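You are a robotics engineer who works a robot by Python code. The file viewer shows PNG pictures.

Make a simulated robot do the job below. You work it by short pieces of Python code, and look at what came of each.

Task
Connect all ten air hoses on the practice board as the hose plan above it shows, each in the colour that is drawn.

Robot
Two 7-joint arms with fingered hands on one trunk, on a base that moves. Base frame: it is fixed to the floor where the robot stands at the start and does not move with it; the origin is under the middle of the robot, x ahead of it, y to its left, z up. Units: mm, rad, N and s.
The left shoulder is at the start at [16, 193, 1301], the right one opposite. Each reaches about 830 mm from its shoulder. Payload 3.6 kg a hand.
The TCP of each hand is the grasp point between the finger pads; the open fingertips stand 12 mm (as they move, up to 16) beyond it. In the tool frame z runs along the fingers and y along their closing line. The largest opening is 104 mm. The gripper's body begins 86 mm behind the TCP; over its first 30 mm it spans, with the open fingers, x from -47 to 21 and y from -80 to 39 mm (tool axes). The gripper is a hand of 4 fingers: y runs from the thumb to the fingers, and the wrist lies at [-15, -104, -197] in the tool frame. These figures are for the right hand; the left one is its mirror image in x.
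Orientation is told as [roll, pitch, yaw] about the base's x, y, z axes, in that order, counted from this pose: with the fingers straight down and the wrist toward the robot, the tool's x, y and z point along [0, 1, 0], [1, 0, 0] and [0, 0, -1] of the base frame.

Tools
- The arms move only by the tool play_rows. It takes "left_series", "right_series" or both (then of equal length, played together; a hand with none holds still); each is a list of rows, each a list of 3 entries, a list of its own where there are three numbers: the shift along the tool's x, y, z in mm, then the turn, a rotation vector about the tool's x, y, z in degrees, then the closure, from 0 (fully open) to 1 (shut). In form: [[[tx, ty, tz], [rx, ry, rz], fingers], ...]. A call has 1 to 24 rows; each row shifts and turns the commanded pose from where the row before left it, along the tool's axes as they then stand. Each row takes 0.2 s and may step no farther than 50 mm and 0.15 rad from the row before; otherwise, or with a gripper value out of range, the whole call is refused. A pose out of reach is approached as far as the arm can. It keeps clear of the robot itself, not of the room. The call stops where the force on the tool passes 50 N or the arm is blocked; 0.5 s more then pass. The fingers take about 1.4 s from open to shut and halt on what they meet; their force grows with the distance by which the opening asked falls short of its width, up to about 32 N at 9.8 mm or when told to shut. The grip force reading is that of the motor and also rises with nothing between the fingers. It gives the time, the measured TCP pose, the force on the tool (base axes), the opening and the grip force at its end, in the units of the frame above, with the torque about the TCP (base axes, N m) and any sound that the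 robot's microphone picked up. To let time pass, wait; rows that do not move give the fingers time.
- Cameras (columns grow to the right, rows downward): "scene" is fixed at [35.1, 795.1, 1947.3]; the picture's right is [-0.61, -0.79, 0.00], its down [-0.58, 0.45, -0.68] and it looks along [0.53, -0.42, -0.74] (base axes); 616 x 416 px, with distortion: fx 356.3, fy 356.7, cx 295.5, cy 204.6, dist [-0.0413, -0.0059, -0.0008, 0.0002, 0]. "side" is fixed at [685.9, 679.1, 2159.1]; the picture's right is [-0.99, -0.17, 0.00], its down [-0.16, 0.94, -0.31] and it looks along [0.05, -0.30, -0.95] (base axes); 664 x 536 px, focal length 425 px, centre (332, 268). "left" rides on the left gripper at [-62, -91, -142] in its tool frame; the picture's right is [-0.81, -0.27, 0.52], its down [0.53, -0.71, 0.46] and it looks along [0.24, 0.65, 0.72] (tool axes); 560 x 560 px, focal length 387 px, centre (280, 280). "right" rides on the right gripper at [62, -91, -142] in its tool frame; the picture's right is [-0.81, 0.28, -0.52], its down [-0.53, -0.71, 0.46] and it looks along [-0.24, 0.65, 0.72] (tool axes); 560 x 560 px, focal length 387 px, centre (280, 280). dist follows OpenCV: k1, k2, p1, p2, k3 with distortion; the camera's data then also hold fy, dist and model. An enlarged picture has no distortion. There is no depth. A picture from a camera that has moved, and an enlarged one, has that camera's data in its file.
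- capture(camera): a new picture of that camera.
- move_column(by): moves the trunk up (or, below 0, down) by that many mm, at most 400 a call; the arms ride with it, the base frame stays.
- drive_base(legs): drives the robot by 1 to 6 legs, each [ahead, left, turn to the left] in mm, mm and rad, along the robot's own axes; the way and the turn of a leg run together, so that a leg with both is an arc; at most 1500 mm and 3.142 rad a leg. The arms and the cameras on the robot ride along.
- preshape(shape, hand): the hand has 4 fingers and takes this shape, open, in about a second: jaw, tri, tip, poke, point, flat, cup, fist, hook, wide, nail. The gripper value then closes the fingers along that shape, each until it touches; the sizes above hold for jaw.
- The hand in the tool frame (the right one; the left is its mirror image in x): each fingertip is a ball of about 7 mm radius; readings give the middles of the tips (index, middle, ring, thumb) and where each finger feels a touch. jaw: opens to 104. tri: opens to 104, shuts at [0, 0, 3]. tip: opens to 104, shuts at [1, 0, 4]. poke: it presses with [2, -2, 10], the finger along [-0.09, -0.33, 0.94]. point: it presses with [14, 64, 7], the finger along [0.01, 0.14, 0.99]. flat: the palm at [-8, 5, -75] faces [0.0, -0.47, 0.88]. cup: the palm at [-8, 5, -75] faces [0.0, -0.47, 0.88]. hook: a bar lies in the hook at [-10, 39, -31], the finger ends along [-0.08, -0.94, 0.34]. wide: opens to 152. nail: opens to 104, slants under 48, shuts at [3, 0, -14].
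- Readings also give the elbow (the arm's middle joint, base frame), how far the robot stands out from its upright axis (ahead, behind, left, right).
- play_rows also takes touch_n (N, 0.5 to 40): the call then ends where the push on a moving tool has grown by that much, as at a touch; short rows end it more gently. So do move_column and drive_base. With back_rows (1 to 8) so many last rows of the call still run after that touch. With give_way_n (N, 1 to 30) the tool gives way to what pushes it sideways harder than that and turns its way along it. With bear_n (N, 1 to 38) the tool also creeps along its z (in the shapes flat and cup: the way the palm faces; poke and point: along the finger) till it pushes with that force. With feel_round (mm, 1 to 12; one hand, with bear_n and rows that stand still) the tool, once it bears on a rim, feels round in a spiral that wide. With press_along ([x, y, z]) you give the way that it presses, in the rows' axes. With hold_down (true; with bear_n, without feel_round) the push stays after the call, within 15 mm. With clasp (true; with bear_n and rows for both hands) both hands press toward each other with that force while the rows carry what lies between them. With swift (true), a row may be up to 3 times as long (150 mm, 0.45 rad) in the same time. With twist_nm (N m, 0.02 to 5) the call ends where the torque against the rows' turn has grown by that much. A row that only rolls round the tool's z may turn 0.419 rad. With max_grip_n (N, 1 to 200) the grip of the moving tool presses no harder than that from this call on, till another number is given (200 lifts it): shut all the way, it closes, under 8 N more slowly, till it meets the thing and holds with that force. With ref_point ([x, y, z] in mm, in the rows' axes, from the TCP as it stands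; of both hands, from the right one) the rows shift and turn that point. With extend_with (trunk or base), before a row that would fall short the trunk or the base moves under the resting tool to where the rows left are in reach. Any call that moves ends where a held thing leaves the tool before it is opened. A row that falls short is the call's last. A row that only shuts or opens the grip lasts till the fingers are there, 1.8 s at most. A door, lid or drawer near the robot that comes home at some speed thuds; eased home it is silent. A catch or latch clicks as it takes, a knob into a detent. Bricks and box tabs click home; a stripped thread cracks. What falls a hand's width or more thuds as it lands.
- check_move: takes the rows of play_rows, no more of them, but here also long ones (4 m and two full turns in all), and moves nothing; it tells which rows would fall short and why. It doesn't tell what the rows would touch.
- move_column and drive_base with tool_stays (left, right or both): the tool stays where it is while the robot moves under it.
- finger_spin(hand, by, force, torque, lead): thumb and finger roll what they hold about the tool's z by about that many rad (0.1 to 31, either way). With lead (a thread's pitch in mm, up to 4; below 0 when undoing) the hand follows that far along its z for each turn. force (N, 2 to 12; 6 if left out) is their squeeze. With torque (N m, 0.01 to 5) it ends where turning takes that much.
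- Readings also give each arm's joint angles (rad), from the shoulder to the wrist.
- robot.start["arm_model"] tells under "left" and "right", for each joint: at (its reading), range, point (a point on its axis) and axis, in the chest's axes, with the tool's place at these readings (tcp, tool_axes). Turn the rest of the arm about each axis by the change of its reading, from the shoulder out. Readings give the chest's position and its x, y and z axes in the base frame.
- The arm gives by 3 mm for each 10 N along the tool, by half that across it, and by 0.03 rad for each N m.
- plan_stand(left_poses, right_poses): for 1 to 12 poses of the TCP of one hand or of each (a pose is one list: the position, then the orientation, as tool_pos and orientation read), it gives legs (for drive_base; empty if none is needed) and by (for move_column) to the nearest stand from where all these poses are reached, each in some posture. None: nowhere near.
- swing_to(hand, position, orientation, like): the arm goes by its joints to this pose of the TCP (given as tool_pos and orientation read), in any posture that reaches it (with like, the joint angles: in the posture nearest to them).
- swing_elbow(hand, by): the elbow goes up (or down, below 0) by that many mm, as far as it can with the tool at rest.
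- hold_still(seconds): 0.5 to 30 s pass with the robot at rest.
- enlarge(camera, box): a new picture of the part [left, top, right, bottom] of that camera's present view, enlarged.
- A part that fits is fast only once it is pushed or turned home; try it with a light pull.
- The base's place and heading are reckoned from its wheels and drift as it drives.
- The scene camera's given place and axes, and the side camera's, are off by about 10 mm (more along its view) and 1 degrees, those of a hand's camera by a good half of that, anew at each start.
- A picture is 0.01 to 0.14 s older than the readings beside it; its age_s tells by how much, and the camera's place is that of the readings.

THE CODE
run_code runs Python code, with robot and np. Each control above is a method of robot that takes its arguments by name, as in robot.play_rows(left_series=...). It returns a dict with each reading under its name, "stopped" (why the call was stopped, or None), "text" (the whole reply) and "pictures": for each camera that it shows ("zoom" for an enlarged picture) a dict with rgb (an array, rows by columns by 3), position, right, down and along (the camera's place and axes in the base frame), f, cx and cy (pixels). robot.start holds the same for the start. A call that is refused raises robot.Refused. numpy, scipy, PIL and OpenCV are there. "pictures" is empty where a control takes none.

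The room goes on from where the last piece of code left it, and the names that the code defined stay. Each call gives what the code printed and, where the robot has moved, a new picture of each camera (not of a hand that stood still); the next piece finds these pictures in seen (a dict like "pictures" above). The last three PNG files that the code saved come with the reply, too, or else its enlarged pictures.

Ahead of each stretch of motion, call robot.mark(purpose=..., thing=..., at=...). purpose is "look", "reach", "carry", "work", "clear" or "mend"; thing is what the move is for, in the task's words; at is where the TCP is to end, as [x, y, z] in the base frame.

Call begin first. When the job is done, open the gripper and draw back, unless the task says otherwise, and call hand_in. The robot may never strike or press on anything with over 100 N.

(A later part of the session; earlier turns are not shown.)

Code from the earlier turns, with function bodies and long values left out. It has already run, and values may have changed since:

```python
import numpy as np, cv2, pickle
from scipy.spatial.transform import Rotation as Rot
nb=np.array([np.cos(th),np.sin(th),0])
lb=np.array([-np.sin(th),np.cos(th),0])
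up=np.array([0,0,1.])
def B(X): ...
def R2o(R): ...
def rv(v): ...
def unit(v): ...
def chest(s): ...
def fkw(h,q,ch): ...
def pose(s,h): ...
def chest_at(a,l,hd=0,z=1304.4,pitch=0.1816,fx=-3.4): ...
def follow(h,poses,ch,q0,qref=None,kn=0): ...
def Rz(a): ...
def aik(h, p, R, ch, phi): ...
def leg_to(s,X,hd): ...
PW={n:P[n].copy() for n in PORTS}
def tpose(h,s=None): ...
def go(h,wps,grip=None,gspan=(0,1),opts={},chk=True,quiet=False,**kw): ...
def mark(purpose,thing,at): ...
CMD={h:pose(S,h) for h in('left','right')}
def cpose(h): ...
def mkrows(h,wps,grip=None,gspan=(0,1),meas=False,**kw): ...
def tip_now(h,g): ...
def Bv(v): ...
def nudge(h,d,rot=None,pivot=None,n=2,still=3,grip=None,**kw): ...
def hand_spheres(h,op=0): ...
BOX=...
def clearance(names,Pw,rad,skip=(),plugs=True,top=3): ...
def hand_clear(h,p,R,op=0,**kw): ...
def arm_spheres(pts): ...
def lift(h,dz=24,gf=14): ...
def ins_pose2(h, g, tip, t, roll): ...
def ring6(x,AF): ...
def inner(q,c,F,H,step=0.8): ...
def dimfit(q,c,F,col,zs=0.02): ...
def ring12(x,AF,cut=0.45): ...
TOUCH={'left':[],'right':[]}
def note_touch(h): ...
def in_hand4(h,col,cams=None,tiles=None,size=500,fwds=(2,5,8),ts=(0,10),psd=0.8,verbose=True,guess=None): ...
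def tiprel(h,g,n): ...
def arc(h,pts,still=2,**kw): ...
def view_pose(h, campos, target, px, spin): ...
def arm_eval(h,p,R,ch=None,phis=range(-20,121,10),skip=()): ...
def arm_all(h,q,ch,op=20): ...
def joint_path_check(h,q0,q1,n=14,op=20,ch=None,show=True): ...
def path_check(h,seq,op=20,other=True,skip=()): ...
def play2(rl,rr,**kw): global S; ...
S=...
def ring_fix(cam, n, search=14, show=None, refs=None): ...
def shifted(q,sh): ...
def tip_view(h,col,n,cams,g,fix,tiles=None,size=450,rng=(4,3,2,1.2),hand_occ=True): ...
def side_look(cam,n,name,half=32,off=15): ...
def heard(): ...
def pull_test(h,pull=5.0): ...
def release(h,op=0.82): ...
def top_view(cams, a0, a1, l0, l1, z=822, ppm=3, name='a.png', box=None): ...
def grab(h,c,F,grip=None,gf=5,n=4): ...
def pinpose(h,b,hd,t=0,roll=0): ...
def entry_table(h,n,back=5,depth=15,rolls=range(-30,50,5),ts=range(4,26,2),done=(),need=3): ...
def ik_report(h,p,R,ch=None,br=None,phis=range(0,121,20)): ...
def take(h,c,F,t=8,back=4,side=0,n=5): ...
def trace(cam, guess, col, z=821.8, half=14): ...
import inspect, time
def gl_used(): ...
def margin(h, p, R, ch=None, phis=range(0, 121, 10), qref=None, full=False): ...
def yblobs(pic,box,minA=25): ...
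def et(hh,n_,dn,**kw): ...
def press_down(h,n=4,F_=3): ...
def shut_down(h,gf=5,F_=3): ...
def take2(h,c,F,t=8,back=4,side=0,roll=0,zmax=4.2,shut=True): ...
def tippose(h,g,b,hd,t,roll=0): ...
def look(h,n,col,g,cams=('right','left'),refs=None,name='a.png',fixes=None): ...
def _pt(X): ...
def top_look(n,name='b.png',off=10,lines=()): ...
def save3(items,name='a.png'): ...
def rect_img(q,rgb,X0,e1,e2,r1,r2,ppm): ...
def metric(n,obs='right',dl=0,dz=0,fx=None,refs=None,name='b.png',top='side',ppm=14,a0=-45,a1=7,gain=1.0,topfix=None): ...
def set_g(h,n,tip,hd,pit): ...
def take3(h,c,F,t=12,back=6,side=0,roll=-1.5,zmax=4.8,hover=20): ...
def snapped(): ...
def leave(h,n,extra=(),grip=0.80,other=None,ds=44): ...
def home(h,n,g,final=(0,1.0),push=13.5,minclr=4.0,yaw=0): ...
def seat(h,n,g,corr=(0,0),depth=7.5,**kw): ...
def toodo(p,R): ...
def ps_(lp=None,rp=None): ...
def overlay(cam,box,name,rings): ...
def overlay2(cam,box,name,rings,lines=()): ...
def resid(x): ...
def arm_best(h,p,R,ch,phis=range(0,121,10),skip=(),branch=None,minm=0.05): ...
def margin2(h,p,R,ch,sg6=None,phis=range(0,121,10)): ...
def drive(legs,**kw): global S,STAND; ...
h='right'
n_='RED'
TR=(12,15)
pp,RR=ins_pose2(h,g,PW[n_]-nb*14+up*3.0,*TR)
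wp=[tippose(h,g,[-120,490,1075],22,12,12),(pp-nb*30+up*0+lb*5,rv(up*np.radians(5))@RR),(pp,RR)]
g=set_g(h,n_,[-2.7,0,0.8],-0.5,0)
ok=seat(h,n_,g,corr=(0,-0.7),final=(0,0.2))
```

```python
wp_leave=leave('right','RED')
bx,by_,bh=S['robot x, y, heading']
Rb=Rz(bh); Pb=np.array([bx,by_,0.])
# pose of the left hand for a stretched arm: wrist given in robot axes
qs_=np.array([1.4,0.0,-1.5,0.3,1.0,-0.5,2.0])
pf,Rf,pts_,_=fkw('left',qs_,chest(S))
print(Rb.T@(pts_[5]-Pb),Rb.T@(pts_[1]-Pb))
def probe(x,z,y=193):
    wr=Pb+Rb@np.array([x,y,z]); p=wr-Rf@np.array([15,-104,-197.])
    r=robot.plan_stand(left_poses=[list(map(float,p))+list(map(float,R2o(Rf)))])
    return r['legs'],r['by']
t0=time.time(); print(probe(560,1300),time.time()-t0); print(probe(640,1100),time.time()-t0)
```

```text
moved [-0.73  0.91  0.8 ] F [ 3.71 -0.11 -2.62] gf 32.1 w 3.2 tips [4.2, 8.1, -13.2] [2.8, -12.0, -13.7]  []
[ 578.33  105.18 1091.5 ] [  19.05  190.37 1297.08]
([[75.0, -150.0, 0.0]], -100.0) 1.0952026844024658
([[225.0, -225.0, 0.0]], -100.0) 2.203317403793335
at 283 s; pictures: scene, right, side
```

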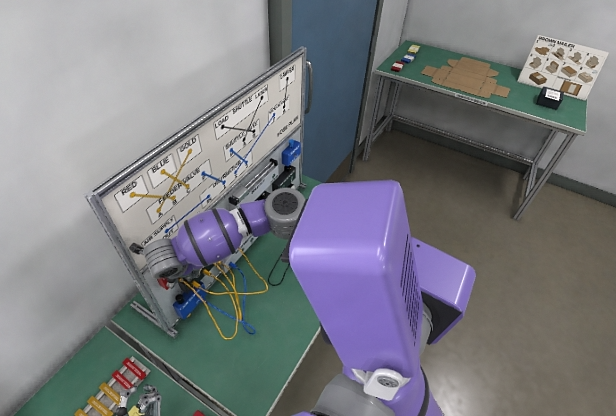

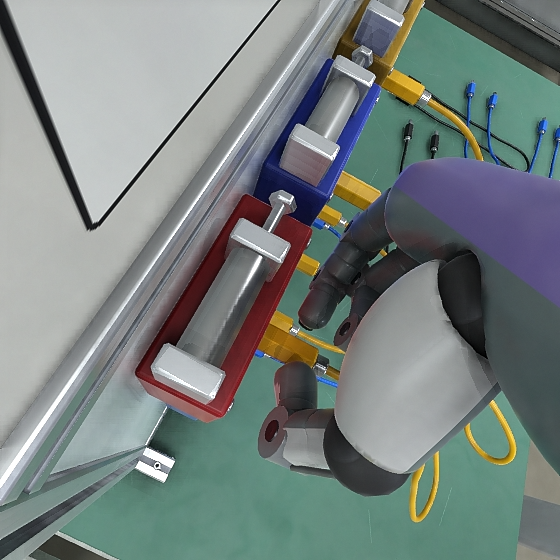

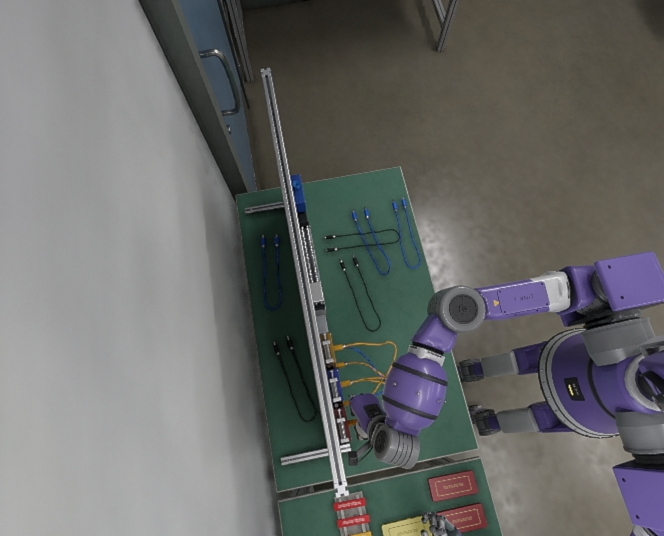

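```python
import re
def probe2(x,z,y=193):
    sh=Pb+Rb@np.array([19,193,1200.]); wr=Pb+Rb@np.array([x,y,z])
    d0=unit(pts_[5]-pts_[1]); d1=unit(wr-sh); ax=np.cross(d0,d1); Rr=rv(unit(ax)*np.arccos(np.clip(d0@d1,-1,1)))@Rf
    p=wr-Rr@np.array([15,-104,-197.])
    pc,Rc=CMD['left']
    row=[(Rc.T@(p-pc)).tolist(),np.degrees(Rot.from_matrix(Rc.T@Rr).as_rotvec()).tolist(),0.85]
    tx=robot.check_move(left_series=[row])['text'].split('\n')[0]
    m=re.search(r'trunk moved by (-?[\d.]+)',tx)
    return ('ok' if 'every row' in tx else ('posture' if 'another posture' in tx and not m else (float(m.group(1)) if m else None))),tx
t0=time.time()
for x,z in [(560,1300),(610,1300),(640,1300),(620,1100),(660,1100),(700,1100),(640,1000),(700,1000),(750,1000)]:
    r_=probe2(x,z); print(x,z,r_[0],r_[1][30:230])
print(time.time()-t0)
```

```text
560 1300 ok 
610 1300 ok 
640 1300 -50.0 w 1 (row 1: the arm is stretched; short by 26.0 mm and 0.122 rad; the last pose is in reach with the trunk moved by -50.0 mm; with extend_with the robot looks for a place from which the rows are in re
620 1100 -100.0 w 1 (row 1: the arm is stretched; short by 40.0 mm and 0.227 rad; the last pose is in reach with the trunk moved by -100.0 mm; with extend_with the robot looks for a place from which the rows are in r
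660 1100 -100.0 w 1 (row 1: the arm is stretched; short by 97.0 mm and 0.489 rad; the last pose is in reach with the trunk moved by -100.0 mm; with extend_with the robot looks for a place from which the rows are in r
700 1100 -350.0 w 1 (row 1: the arm is stretched; short by 159.0 mm and 0.75 rad; the last pose is in reach with the trunk moved by -350.0 mm; with extend_with the robot looks for a place from which the rows are in r
640 1000 -100.0 w 1 (row 1: the arm is stretched; short by 130.0 mm and 0.646 rad; the last pose is in reach with the trunk moved by -100.0 mm; with extend_with the robot looks for a place from which the rows are in 
700 1000 -300.0 w 1 (row 1: the arm is stretched; short by 215.0 mm and 0.942 rad; the last pose is in reach with the trunk moved by -300.0 mm; with extend_with the robot looks for a place from which the rows are in 
750 1000 -300.0 w 1 (row 1: the arm is stretched; short by 280.0 mm and 1.117 rad; no clear posture reaches the last pose from here; it does with the base 100.0 mm ahead and 0.0 to the left and the trunk moved by -30
6.462828159332275
at 283 s; pictures: scene, side
```

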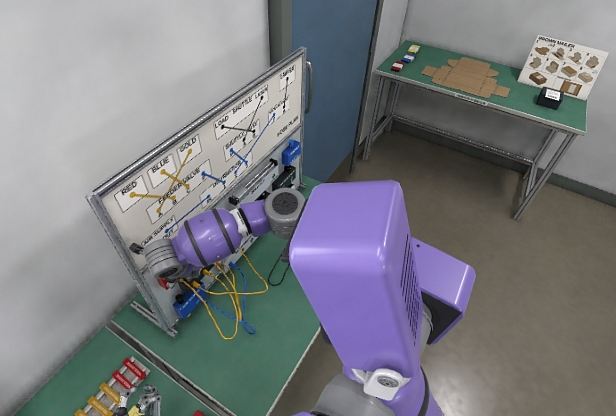

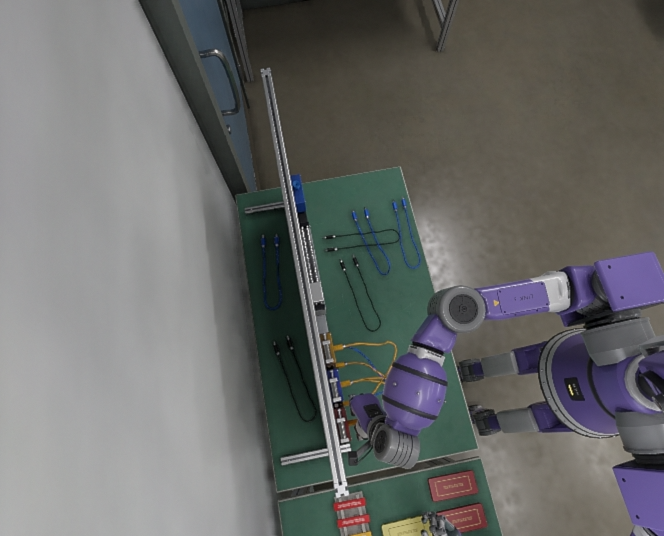

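```python
TRK={0:(1304.4,0.1816,-3.4),-100:(1204,0.30,55),-200:(1104,0.36,68),-300:(1004,0.42,80)}
LEGS=[(-330,-290,537,577),(-330,-290,640,680),(-330,-290,-340,-300),(150,190,-340,-300)]
def base_ok(a,l,hd,tr):
    for (a0,a1,l0,l1) in LEGS:
        if np.hypot(a-np.clip(a,a0,a1),l-np.clip(l,l0,l1))<266: return False
    cx={0:-60,-100:-65,-200:-55,-300:-40}[tr]
    pa,pl=a+cx*np.cos(np.radians(hd)),l+cx*np.sin(np.radians(hd))
    d=np.hypot(pa-np.clip(pa,-368,230),pl-np.clip(pl,-360,3000))
    return d>=150+25
def chest_tr(a,l,hd,tr):
    z,pi_,fx_=TRK[tr]; return chest_at(a,l,hd,z=z,pitch=pi_,fx=fx_)
cands=[]
for hh,lst in (('left',[((117,424),150,-15),((113,426),160,-7),((109,427),170,2)]),('right',[((113,426),-20,5),((117,424),-30,12),((109,427),-10,-3)])):
    for (pt,hd_,t_) in lst:
        for ro in (-3,-8):
            p,R=pinpose(hh,[pt[0],pt[1],828],hd_,t_,ro)
            hc=hand_clear(hh,p,R,20,skip=('TABLE',))[0]
            print(hh,pt,hd_,t_,ro,hc,np.round(B(p+R@np.array([15 if hh=='left' else -15,-104,-197.]))))
            cands.append((hh,pt,hd_,t_,ro,p,R))
t0=time.time(); res=[]
for (hh,pt,hd_,t_,ro,p,R) in cands:
    if ro!=-3: continue
    for tr in (0,-100,-200,-300):
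        for bh_ in range(-120,31,15):
            for bl in list(range(250,400,50))+list(range(450,1200,50)):
                bas=[a for a in range(-440,-640,-10) if base_ok(a,bl,bh_,tr)]
                if not bas: continue
                ba=bas[0]; ch_=chest_tr(ba,bl,bh_,tr)
                b_=arm_best(hh,p,R,ch_,phis=range(-30,151,15),skip=('TABLE',))
                if b_: res.append((b_[0][0],hh,ba,bl,bh_,tr,hd_,t_,b_))
res.sort(key=lambda x:-x[0])
print(time.time()-t0,len(res))
seen_=set()
for x in res:
    k=(x[1],x[5],x[3]//150)
    if k in seen_: continue
    seen_.add(k); print(x[1:])
    if len(seen_)>22: break
```

```text
left (117, 424) 150 -15 -3 (27.7, 'FOOTL', 'thb') [ 148.  537. 1003.]
left (117, 424) 150 -15 -8 (23.0, 'FOOTL', 'thb') [155. 550. 993.]
left (113, 426) 160 -7 -3 (24.3, 'FOOTL', 'thb') [ 148.  534. 1006.]
left (113, 426) 160 -7 -8 (20.8, 'FOOTL', 'thb') [153. 548. 995.]
left (109, 427) 170 2 -3 (17.2, 'PANEL', 'cam') [ 152.  534. 1004.]
left (109, 427) 170 2 -8 (18.2, 'FOOTL', 'thb') [155. 549. 994.]
right (113, 426) -20 5 -3 (8.6, 'PANEL', 'palm') [ 120.  544. 1003.]
right (113, 426) -20 5 -8 (10.3, 'PANEL', 'palm') [125. 558. 992.]
right (117, 424) -30 12 -3 (7.4, 'PANEL', 'palm') [126. 550. 997.]
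right (117, 424) -30 12 -8 (9.6, 'PANEL', 'palm') [133. 562. 987.]
right (109, 427) -10 -3 -3 (11.9, 'PANEL', 'wrist') [ 121.  540. 1005.]
right (109, 427) -10 -3 -8 (14.2, 'PANEL', 'palm') [123. 555. 995.]
56.430466175079346 757
('left', -540, 850, -75, -300, 170, 2, ((26.2, 'PANEL', 'fore'), 90, array([ 2.04,  1.29, -1.61,  1.02,  2.09, -1.09, -0.82]), 0.77, array([ -17.,  769., 1000.])))
('left', -540, 900, -75, -300, 170, 2, ((23.2, 'PANEL', 'fore'), 90, array([ 2.02,  1.09, -1.59,  0.77,  2.12, -1.12, -0.87]), 0.74, array([ -30.,  759., 1000.])))
('left', -540, 850, -75, -200, 170, 2, ((23.1, 'PANEL', 'fore'), 90, array([ 1.53,  1.18, -1.26,  0.88,  2.08, -0.98, -0.97]), 0.78, array([ -28.,  757., 1049.])))
('left', -530, 900, -75, -200, 150, -15, ((21.3, 'PANEL', 'fore'), 90, array([ 1.63,  1.04, -1.37,  0.74,  2.13, -0.95, -1.42]), 0.71, array([ -30.,  761., 1048.])))
('left', -600, 700, -60, -300, 150, -15, ((8.2, 'PANEL', 'fore'), 90, array([ 2.02,  1.19, -1.6 ,  0.96,  2.22, -1.19, -1.49]), 0.64, array([ -71.,  727., 1000.])))
('left', -540, 850, -75, -100, 150, -15, ((7.2, 'PANEL', 'fore'), 90, array([ 1.3 ,  0.94, -1.18,  0.49,  2.25, -0.93, -1.73]), 0.46, array([ -60.,  716., 1097.])))
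('right', -500, 1000, 30, -200, -30, 12, ((6.4, 'PANEL', 'fore'), -30, array([ 1.17,  0.75,  1.18,  0.87,  2.01,  1.38, -1.84]), 0.63, array([-74., 756., 959.])))
('right', -510, 1050, 30, -300, -30, 12, ((6.0, 'PANEL', 'fore'), -30, array([ 1.54,  1.05,  0.94,  0.54, -1.14, -1.4 ,  1.29]), 0.51, array([-75., 753., 952.])))
('right', -500, 1050, 30, -200, -30, 12, ((4.5, 'PANEL', 'fore'), -30, array([ 1.25,  1.  ,  1.15,  0.44,  1.98,  1.25, -1.69]), 0.4, array([ -85.,  748., 1014.])))
('right', -490, 950, 30, -100, -30, 12, ((2.8, 'PANEL', 'fore'), -30, array([ 0.98,  0.56,  1.25,  0.9 ,  2.  ,  1.29, -1.66]), 0.72, array([ -93.,  740., 1010.])))
('left', -600, 700, -60, -200, 150, -15, ((2.6, 'PANEL', 'fore'), 90, array([ 1.6 ,  1.08, -1.34,  0.8 ,  2.21, -1.1 , -1.65]), 0.65, array([ -81.,  710., 1048.])))
('left', -600, 550, -45, -300, 150, -15, ((-1.8, 'PANEL', 'fore'), 90, array([ 2.02,  1.15, -1.59,  1.05,  2.26, -1.26, -1.59]), 0.61, array([ -92.,  699., 1000.])))
('right', -540, 850, 30, -200, -30, 12, ((-2.1, 'PANEL', 'fore'), -30, array([ 1.21,  0.41,  1.01,  1.16,  1.93,  1.59, -1.75]), 0.42, array([-107.,  707.,  926.])))
('right', -510, 950, 0, -300, -30, 12, ((-4.7, 'PANEL', 'fore'), -30, array([ 1.66,  0.16,  0.61,  0.79,  1.89,  1.64, -1.72]), 0.37, array([-115.,  691.,  920.])))
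('right', -540, 850, 30, -100, -30, 12, ((-6.5, 'PANEL', 'fore'), -30, array([ 1.08,  0.43,  1.06,  0.86,  1.95,  1.42, -1.48]), 0.59, array([-128.,  688., 1014.])))
('left', -600, 550, -45, -200, 150, -15, ((-6.8, 'PANEL', 'fore'), 90, array([ 1.63,  1.05, -1.37,  0.91,  2.22, -1.18, -1.75]), 0.64, array([ -98.,  683., 1048.])))
('left', -520, 350, -30, -300, 150, -15, ((-9.3, 'PANEL', 'fore'), 90, array([ 2.05,  1.35, -1.61,  1.43,  2.28, -1.32, -1.66]), 0.58, array([-106.,  677., 1000.])))
('left', -520, 350, -30, -200, 170, 2, ((-11.6, 'PANEL', 'fore'), 105, array([ 1.94,  1.24, -1.89,  1.3 ,  2.4 , -1.12, -1.45]), 0.46, array([ -96.,  658., 1088.])))
('left', -600, 700, -75, -100, 150, -15, ((-13.2, 'PANEL', 'fore'), 90, array([ 0.91,  1.17, -0.74,  0.55,  2.26, -1.11, -1.94]), 0.51, array([ -99.,  656., 1097.])))
('left', -600, 550, -60, -100, 150, -15, ((-17.3, 'PANEL', 'fore'), 105, array([ 1.11,  1.24, -1.2 ,  0.75,  2.5 , -1.08, -2.06]), 0.36, array([ -99.,  638., 1117.])))
('right', -540, 850, 0, -300, -30, 12, ((-17.7, 'PANEL', 'fore'), -30, array([ 1.67, -0.01,  0.55,  0.78, -1.29, -1.75,  1.56]), 0.26, array([-138.,  644.,  922.])))
('left', -520, 350, -30, -100, 150, -15, ((-17.8, 'PANEL', 'fore'), 105, array([ 1.43,  1.1 , -1.58,  1.07,  2.42, -1.07, -2.09]), 0.44, array([ -96.,  633., 1127.])))
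('right', -600, 700, 30, -200, -30, 12, ((-25.6, 'PANEL', 'fore'), -30, array([ 1.36,  0.27,  0.79,  0.92, -1.27, -1.74,  1.72]), 0.27, array([-153.,  617.,  954.])))
at 283 s; pictures: none, as the robot has not moved
```

```python
import inspect, time, types
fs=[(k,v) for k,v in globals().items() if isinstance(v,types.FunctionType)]
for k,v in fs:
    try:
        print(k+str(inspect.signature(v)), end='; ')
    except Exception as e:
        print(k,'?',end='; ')
print()
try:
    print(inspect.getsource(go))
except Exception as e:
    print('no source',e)
print(S['text'])
print([ (B(p).round(1)) for p,R in wp_leave] if len(wp_leave[0])==2 else wp_leave)
```

```text
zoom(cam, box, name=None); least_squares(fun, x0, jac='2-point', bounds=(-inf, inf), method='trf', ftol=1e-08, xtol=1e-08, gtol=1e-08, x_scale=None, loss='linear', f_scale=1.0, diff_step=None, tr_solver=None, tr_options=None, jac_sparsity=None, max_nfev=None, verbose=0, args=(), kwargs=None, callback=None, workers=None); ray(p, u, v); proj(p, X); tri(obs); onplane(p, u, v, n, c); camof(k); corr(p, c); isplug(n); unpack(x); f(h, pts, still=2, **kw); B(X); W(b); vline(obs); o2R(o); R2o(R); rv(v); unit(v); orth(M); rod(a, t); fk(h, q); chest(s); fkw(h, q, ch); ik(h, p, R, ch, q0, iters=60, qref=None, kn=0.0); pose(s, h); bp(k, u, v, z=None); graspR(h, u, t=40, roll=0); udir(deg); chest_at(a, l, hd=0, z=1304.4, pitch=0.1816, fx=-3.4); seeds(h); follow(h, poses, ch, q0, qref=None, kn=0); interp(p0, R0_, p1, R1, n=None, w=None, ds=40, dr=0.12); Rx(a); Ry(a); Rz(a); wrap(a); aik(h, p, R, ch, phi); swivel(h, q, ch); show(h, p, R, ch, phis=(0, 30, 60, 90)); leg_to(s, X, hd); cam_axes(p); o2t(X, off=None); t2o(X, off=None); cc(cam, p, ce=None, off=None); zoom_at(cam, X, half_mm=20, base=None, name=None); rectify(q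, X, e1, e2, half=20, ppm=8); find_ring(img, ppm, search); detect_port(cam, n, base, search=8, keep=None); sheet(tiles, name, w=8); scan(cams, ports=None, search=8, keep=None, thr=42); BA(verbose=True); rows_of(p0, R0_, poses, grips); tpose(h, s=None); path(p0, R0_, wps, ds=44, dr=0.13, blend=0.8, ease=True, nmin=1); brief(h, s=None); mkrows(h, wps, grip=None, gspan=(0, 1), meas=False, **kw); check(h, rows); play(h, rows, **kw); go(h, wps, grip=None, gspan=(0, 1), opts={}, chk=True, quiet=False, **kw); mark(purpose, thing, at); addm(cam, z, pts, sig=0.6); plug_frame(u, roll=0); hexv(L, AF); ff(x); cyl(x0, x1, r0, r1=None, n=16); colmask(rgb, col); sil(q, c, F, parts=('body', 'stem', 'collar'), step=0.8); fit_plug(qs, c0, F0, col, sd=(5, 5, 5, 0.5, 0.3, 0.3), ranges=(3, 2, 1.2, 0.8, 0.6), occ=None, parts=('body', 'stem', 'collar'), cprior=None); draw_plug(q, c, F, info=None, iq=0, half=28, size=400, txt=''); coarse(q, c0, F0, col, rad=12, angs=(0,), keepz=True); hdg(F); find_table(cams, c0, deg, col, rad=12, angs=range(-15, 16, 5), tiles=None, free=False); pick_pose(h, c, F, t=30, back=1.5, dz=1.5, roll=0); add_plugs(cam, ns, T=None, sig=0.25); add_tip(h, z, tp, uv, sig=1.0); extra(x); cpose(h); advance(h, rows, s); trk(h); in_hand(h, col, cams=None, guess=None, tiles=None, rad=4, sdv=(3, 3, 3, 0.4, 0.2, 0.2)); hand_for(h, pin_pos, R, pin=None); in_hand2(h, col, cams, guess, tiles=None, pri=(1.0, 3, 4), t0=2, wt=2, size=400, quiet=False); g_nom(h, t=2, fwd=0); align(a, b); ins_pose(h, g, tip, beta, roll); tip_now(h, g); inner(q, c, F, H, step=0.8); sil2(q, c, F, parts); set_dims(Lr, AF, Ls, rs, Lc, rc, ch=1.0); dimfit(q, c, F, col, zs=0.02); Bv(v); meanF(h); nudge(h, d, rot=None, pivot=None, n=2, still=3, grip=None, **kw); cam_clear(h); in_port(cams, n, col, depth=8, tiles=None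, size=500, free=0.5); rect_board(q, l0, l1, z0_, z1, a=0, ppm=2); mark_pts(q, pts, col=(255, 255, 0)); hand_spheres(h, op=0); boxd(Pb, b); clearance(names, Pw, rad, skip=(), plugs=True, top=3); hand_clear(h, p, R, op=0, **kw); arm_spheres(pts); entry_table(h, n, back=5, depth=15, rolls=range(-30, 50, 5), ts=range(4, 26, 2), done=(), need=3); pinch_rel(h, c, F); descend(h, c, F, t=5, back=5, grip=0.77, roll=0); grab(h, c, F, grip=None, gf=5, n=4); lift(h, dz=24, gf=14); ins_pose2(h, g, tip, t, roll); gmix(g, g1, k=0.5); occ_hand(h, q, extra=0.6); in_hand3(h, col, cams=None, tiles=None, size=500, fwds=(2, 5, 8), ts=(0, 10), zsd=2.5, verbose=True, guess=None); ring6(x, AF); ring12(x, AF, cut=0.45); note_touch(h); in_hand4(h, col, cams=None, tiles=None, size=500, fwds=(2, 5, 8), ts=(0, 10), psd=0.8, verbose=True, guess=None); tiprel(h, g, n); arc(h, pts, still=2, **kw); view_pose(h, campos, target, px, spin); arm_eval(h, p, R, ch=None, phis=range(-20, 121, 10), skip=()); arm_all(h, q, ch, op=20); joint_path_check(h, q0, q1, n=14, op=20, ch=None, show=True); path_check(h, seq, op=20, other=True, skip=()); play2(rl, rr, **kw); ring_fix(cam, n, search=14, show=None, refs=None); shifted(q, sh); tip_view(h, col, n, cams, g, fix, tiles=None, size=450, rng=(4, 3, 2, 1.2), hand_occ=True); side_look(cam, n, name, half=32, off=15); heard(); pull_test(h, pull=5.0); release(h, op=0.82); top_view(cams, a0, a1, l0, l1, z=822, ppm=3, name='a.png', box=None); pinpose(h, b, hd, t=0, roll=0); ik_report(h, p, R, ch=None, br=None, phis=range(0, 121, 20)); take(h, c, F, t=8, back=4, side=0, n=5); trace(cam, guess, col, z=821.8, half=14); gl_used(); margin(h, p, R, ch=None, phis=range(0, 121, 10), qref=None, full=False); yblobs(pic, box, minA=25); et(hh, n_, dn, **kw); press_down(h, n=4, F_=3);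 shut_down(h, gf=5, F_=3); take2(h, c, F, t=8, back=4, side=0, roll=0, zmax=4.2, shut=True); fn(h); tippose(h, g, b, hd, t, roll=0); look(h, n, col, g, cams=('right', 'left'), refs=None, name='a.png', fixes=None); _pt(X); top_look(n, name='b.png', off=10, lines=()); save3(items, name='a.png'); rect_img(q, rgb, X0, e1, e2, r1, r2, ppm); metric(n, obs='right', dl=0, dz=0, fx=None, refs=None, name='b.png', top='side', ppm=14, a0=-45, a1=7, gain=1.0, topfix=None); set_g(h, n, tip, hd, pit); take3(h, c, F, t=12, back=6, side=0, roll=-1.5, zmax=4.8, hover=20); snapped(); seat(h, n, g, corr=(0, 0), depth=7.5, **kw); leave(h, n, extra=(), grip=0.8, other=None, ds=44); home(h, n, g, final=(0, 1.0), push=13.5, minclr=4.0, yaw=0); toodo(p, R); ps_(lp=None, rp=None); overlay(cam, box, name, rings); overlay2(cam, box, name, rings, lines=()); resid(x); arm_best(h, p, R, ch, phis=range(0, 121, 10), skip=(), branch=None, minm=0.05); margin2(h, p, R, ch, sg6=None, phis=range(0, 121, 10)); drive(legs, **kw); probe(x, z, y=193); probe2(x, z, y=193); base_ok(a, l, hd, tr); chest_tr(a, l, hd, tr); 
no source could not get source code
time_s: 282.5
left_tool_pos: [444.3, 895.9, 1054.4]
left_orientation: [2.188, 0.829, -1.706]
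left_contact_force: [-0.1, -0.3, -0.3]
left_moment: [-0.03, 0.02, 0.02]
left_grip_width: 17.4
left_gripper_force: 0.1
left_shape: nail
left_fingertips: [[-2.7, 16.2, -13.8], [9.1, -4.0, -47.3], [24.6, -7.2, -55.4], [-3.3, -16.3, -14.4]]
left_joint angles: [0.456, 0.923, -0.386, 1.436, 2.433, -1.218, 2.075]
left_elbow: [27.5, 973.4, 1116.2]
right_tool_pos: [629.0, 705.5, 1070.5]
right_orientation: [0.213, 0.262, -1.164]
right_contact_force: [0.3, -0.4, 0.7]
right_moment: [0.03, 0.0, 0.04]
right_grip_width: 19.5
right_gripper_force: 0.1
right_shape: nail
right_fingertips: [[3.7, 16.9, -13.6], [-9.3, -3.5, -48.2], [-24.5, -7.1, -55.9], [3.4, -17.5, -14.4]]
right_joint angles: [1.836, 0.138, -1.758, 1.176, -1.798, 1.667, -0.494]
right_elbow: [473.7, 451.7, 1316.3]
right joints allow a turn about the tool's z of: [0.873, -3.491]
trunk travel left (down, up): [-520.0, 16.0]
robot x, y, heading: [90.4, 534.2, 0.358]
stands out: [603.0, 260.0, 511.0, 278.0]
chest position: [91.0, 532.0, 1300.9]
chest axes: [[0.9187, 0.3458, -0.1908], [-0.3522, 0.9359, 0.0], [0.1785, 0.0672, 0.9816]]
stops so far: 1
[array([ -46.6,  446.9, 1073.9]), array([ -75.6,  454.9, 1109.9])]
at 283 s; pictures: none, as the robot has not moved
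```

```python
from PIL import Image
r=robot.capture(camera='side'); Image.fromarray(r['pictures']['side']['rgb']).resize((1328,1072),Image.LANCZOS).save('a.png')
r=robot.capture(camera='scene'); Image.fromarray(r['pictures']['scene']['rgb']).resize((1232,832),Image.LANCZOS).save('b.png')
top_view(['side'],-420,300,-420,700,ppm=1.4,name='c.png')
print(BOX if len(str(BOX))<3000 else list(BOX))
print(LEGS)
print(TRK)
```

```text
{'RED': (0, 30, 407, 481, 1056, 1133), 'BLUE': (0, 30, 317, 391, 1056, 1133), 'GOLD': (0, 30, 228, 302, 1056, 1133), 'SHUT': (0, 30, -70, 170, 1056, 1130), 'GRIPB': (0, 30, -224, -136, 1056, 1112), 'CUP': (2, 24, -191, -169, 1112, 1138), 'FV': (0, 30, 210, 428, 957, 1012), 'SV': (0, 30, -19, 149, 957, 1012), 'VV': (0, 30, -191, -70, 957, 1012), 'AIR': (0, 30, 364, 474, 863, 933), 'KNOB': (2, 24, 436, 460, 933, 962), 'DIST': (0, 30, 31, 270, 859, 916), 'GAUGE': (6, 30, -193, -147, 868, 916), 'PANEL': (25, 47, -293, 533, 835, 1450), 'TABLE': (-372, 231, -360, 597, 760, 820), 'TABLE2': (-370, 231, 620, 1800, 760, 820), 'RACK': (-60, 80, 640, 900, 820, 850), 'BOXES': (-350, -60, 640, 1100, 820, 860), 'FOOTL': (0, 201, 511, 533, 820, 841), 'FOOTR': (0, 201, -293, -271, 820, 841), 'WALL': (246, 400, -390, 3000, 0, 3000), 'DFRAME': (190, 300, -460, -385, 0, 2200), 'DOOR': (203, 300, -1500, -460, 0, 2200), 'HANDLE': (140, 205, -550, -520, 1010, 1290), 'SOL400': (7, 26, 389, 411, 1012, 1040), 'SOL350': (7, 26, 339, 361, 1012, 1040), 'SOL300': (7, 26, 289, 311, 1012, 1040), 'SOL60': (7, 26, 49, 71, 1012, 1040), 'SOL10': (7, 26, -1, 21, 1012, 1040), 'SOL-160': (7, 26, -171, -149, 1012, 1040), 'SIGN': (-20, 240, 900, 1250, 820, 1150)}
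[(-330, -290, 537, 577), (-330, -290, 640, 680), (-330, -290, -340, -300), (150, 190, -340, -300)]
{0: (1304.4, 0.1816, -3.4), -100: (1204, 0.3, 55), -200: (1104, 0.36, 68), -300: (1004, 0.42, 80)}
at 283 s; pictures: a.png, b.png, c.png
```

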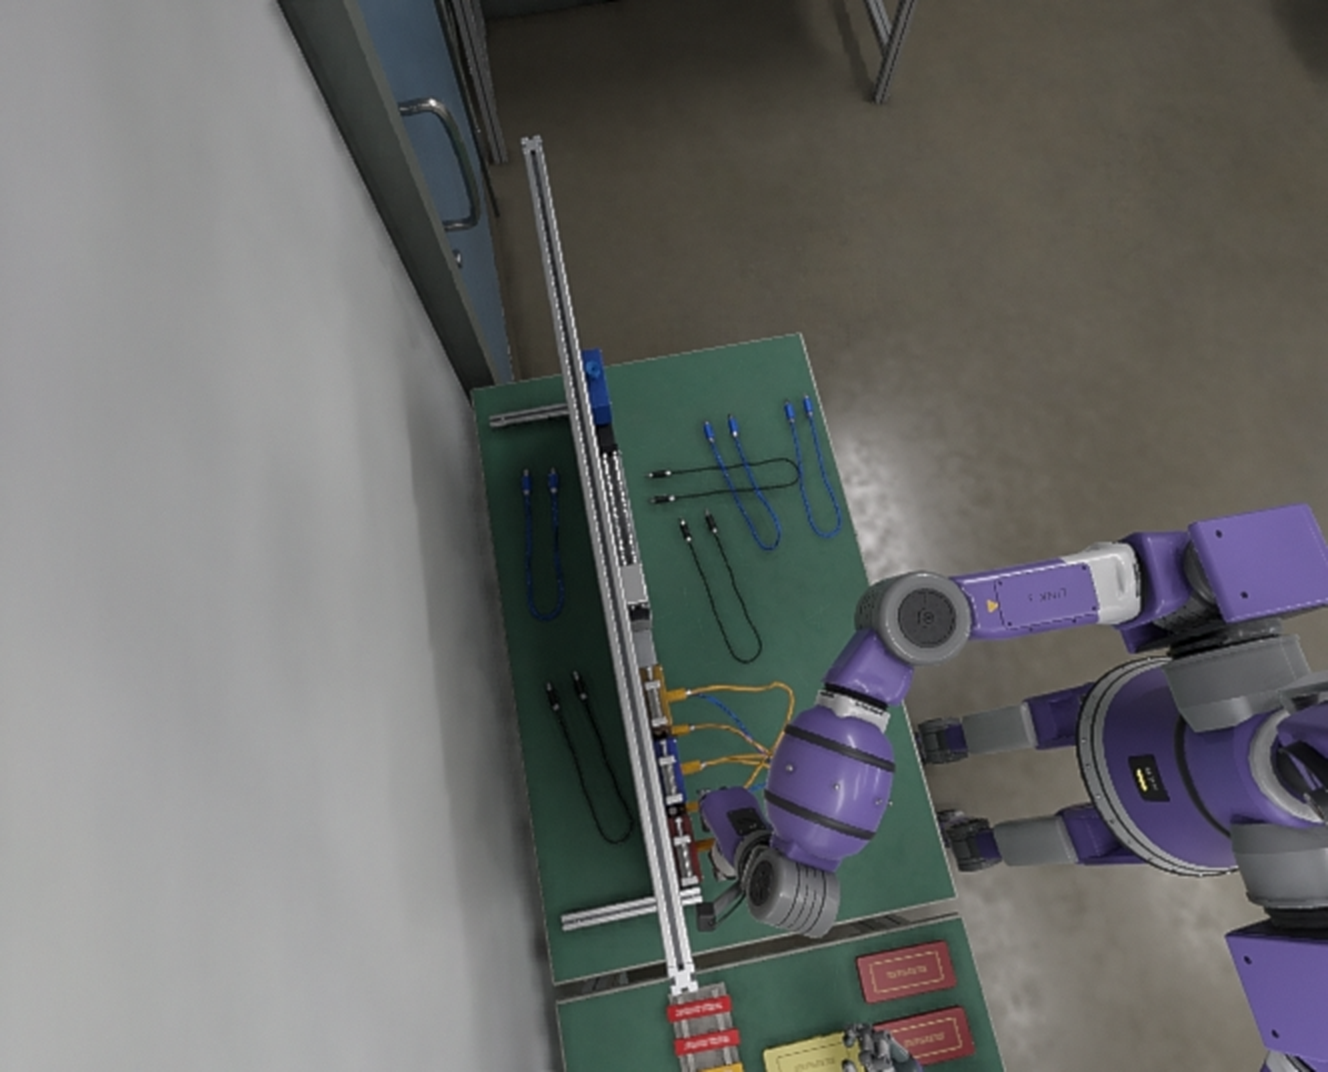

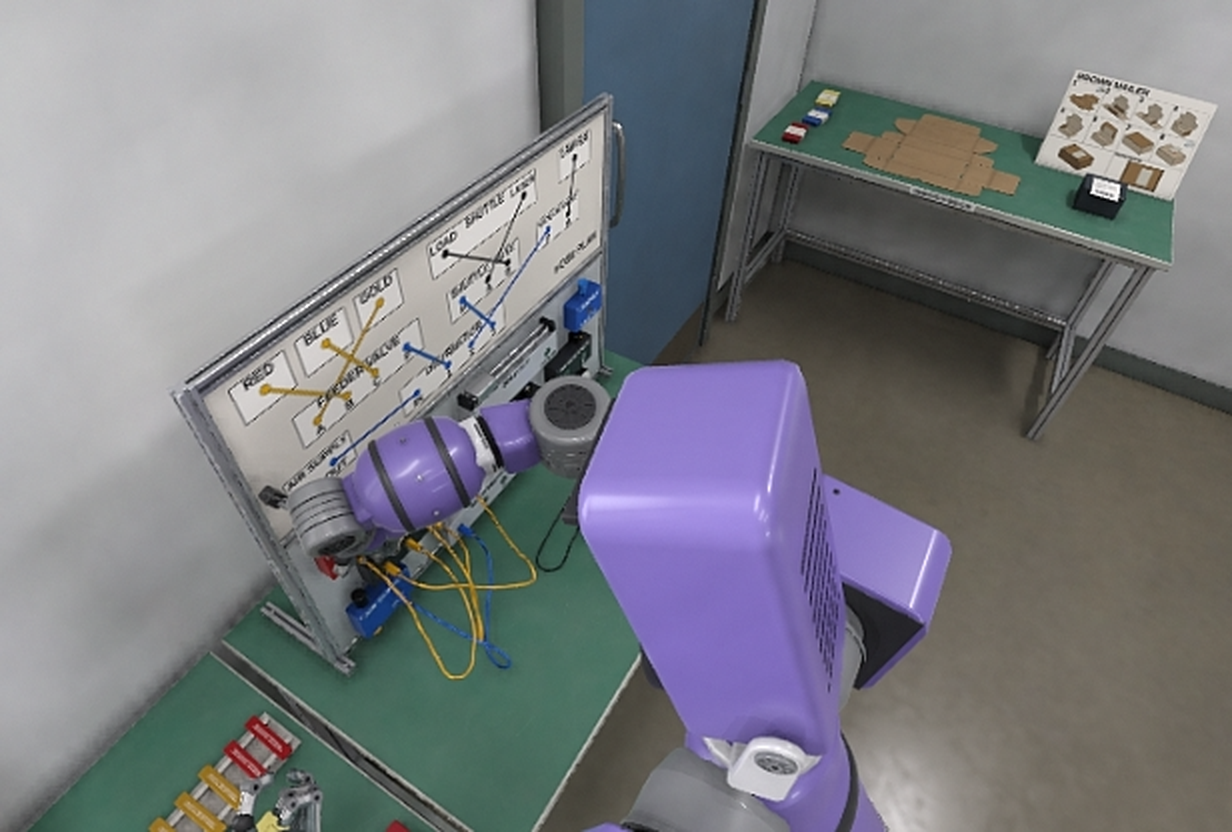

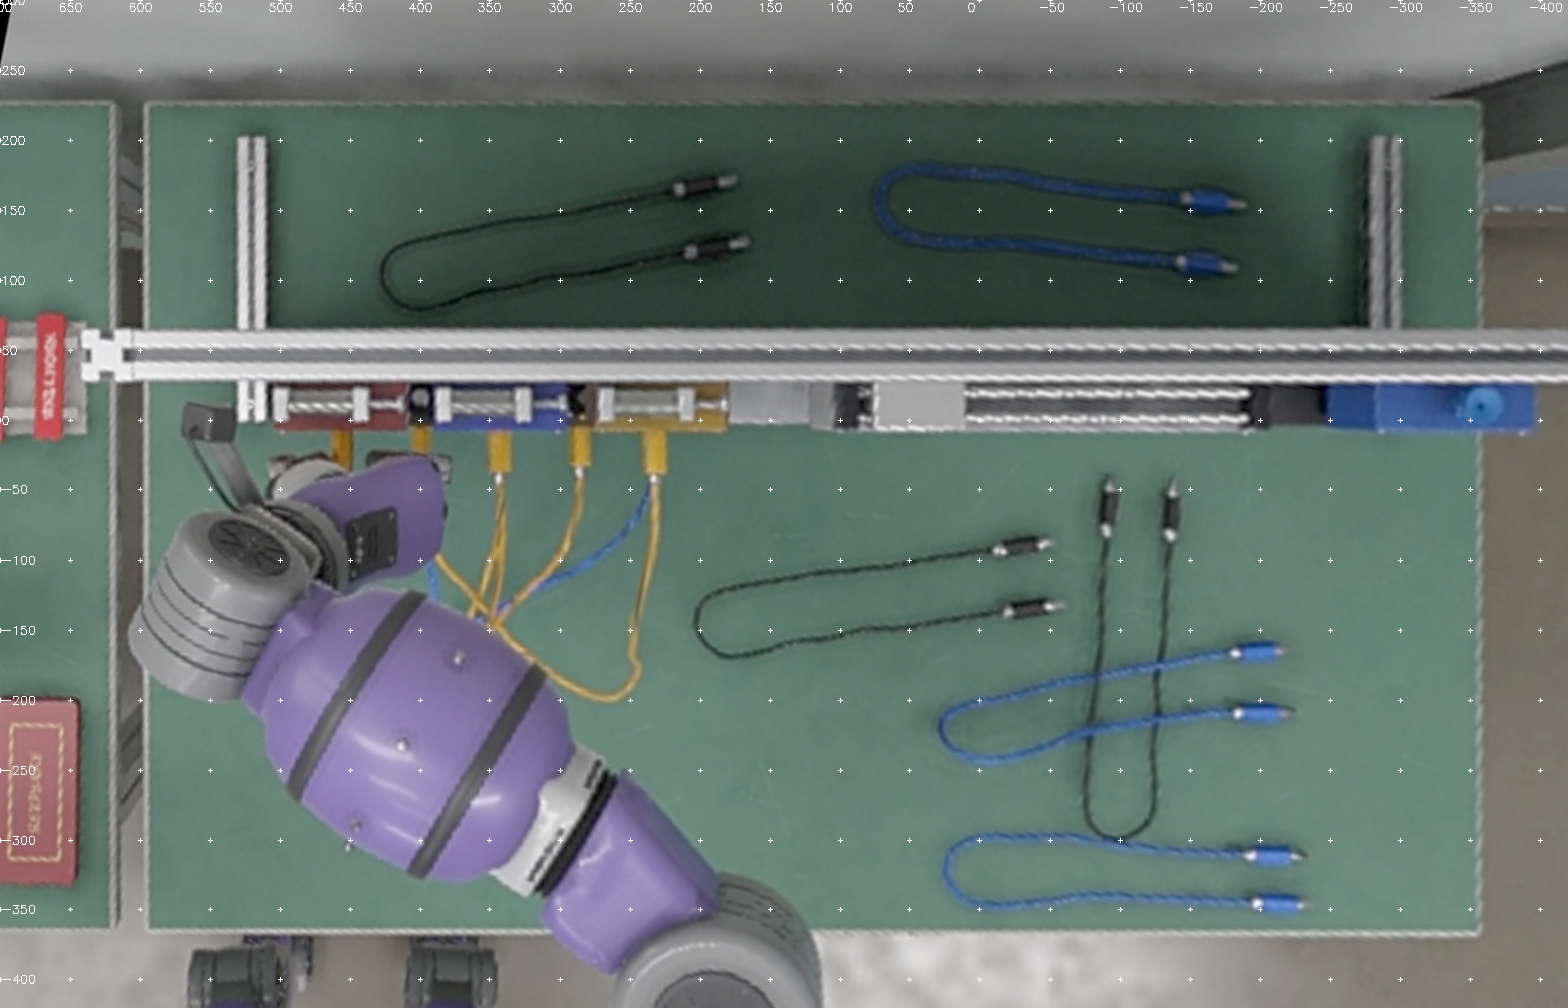

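```python
import dis, io
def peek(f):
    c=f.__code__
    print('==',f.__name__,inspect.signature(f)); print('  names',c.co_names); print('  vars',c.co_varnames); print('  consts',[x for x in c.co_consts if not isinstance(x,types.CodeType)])
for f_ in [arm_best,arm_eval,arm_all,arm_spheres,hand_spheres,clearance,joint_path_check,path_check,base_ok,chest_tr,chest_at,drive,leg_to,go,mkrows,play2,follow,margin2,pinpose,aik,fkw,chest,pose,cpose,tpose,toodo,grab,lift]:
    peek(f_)
ch_=chest_tr(-540,850,np.radians(-75),-200); print(ch_)
ch_=chest_tr(-540,850,-75,-200); print(ch_)
print(chest(S))
print(pinpose('left',[109,427,828],170,2,-3))
```

```text
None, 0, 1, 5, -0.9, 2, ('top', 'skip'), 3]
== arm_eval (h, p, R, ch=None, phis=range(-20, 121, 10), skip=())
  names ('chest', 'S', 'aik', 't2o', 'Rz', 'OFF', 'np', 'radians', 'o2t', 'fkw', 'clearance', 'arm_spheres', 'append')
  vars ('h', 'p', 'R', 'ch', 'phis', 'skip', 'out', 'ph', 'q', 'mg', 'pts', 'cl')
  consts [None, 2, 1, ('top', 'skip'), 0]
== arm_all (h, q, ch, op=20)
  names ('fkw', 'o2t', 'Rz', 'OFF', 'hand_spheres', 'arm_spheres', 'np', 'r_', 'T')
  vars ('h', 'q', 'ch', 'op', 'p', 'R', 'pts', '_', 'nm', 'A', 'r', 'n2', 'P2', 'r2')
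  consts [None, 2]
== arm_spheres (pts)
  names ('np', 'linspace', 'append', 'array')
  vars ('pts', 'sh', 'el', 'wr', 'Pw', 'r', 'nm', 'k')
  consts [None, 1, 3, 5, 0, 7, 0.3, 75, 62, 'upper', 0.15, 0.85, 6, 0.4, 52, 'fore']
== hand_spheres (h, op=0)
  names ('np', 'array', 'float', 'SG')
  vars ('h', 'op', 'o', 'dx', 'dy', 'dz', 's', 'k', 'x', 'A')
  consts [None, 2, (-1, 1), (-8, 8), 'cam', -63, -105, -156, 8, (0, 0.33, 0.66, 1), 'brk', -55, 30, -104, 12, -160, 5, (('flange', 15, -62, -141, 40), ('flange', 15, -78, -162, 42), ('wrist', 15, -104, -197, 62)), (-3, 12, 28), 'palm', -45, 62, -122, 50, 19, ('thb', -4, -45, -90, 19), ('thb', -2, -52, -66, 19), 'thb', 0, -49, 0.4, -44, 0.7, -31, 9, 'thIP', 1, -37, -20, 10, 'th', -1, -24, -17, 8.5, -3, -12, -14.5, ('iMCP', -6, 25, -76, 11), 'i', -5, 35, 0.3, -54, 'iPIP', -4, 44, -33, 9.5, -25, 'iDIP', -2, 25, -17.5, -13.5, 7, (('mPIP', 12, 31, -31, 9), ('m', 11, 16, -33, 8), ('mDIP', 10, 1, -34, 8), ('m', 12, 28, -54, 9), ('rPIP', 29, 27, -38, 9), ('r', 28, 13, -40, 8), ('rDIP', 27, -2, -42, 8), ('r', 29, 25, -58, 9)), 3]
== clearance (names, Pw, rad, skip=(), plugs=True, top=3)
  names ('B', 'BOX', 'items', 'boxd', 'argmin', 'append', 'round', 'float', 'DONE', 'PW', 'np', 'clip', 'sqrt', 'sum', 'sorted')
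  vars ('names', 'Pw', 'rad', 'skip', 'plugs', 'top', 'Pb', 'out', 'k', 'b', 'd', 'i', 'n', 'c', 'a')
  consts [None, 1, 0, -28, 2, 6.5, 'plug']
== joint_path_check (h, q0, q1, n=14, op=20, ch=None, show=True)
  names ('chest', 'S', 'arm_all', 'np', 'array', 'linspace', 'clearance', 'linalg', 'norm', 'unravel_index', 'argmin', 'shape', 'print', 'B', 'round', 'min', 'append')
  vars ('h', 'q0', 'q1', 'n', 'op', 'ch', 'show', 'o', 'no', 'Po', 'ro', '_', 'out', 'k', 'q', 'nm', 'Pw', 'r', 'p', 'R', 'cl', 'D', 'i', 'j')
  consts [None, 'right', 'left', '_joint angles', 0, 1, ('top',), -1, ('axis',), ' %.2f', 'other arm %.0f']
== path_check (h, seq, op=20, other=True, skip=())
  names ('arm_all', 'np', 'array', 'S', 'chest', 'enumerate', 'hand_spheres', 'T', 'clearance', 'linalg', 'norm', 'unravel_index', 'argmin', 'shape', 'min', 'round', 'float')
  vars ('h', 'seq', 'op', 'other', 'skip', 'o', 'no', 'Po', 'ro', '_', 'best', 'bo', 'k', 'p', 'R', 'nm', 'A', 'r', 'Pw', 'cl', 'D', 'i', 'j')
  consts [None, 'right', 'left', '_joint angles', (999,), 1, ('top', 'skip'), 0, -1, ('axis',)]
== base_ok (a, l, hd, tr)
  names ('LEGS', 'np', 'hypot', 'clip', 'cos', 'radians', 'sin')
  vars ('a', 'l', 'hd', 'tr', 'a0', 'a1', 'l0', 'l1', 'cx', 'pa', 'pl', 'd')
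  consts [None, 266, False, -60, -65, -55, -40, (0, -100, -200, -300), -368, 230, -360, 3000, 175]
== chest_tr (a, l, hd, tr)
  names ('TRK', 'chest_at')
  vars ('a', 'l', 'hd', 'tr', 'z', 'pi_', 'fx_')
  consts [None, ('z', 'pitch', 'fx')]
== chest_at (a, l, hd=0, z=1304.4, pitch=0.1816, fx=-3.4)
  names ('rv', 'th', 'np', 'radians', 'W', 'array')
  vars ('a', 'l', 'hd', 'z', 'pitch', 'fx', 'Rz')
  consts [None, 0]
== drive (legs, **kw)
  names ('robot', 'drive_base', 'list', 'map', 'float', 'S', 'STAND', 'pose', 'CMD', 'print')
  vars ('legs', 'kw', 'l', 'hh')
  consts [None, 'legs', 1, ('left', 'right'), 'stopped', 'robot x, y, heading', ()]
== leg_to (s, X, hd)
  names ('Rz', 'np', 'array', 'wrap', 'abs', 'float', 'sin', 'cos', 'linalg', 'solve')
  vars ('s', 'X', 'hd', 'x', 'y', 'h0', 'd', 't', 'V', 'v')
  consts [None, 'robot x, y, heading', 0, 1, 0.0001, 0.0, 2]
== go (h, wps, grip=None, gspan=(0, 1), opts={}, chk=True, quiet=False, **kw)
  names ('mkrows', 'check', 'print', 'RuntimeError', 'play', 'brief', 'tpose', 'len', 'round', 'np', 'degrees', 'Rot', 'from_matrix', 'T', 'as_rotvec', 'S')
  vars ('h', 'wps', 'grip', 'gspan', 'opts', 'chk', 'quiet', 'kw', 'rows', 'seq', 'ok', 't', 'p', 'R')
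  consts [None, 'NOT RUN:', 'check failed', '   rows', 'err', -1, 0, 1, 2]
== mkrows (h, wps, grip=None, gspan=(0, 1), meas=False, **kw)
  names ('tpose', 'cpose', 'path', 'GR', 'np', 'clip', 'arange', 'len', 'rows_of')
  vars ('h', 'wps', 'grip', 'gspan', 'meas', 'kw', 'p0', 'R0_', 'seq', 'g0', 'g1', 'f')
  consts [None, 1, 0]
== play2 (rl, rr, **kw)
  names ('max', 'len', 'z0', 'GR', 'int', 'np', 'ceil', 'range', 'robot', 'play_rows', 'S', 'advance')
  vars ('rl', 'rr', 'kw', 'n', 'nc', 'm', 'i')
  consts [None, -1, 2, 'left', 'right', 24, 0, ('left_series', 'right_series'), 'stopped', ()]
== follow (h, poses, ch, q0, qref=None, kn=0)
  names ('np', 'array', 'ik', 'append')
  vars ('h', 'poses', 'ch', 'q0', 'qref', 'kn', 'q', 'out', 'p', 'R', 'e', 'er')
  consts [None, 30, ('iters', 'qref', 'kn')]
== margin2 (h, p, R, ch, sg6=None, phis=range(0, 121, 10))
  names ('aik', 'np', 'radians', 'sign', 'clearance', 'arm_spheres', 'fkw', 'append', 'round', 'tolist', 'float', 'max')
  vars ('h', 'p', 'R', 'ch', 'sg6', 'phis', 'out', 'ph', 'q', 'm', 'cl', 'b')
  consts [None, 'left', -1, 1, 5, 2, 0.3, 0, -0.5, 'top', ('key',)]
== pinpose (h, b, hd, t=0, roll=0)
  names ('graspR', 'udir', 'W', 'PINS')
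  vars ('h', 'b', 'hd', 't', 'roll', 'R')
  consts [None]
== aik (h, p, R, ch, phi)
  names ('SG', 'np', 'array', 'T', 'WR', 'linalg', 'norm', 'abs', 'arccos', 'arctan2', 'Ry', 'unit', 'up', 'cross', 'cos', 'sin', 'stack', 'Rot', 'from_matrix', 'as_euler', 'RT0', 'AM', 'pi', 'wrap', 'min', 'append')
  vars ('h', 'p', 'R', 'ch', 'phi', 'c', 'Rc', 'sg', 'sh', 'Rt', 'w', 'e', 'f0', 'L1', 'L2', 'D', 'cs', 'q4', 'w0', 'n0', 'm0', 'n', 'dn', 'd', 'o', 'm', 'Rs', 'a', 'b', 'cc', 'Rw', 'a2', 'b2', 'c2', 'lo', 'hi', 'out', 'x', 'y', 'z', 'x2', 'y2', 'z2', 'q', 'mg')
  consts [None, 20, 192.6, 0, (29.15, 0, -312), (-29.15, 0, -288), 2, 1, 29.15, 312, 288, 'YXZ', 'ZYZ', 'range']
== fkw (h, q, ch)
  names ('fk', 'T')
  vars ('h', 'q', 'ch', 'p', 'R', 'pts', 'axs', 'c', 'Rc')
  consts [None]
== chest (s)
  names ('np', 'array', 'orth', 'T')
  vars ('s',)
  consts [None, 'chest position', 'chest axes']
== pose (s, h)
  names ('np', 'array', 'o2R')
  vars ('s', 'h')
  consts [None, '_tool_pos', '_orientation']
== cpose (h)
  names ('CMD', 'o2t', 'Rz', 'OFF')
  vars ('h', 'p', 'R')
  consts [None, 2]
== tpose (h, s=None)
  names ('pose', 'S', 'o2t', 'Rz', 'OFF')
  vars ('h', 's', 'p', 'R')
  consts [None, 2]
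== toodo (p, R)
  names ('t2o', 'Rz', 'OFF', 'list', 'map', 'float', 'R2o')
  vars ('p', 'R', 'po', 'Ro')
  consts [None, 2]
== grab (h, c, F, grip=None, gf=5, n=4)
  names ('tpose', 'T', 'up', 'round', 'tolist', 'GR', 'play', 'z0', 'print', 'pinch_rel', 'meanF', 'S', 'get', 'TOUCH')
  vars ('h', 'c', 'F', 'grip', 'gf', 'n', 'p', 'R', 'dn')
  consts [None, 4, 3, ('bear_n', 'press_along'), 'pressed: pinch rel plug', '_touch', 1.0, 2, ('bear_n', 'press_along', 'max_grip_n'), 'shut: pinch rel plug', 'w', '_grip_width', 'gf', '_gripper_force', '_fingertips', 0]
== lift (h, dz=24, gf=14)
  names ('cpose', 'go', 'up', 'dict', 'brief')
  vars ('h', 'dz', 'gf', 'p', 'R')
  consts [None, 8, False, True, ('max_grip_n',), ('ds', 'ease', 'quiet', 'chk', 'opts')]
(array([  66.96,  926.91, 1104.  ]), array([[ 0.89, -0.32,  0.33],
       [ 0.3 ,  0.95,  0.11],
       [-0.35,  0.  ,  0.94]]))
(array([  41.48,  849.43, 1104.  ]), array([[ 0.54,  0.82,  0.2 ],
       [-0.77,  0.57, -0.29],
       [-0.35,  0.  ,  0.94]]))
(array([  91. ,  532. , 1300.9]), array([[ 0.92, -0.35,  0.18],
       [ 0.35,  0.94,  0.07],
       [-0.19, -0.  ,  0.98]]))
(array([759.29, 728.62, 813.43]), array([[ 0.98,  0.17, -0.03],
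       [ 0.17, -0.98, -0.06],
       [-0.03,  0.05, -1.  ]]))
at 283 s; pictures: none, as the robot has not moved
```

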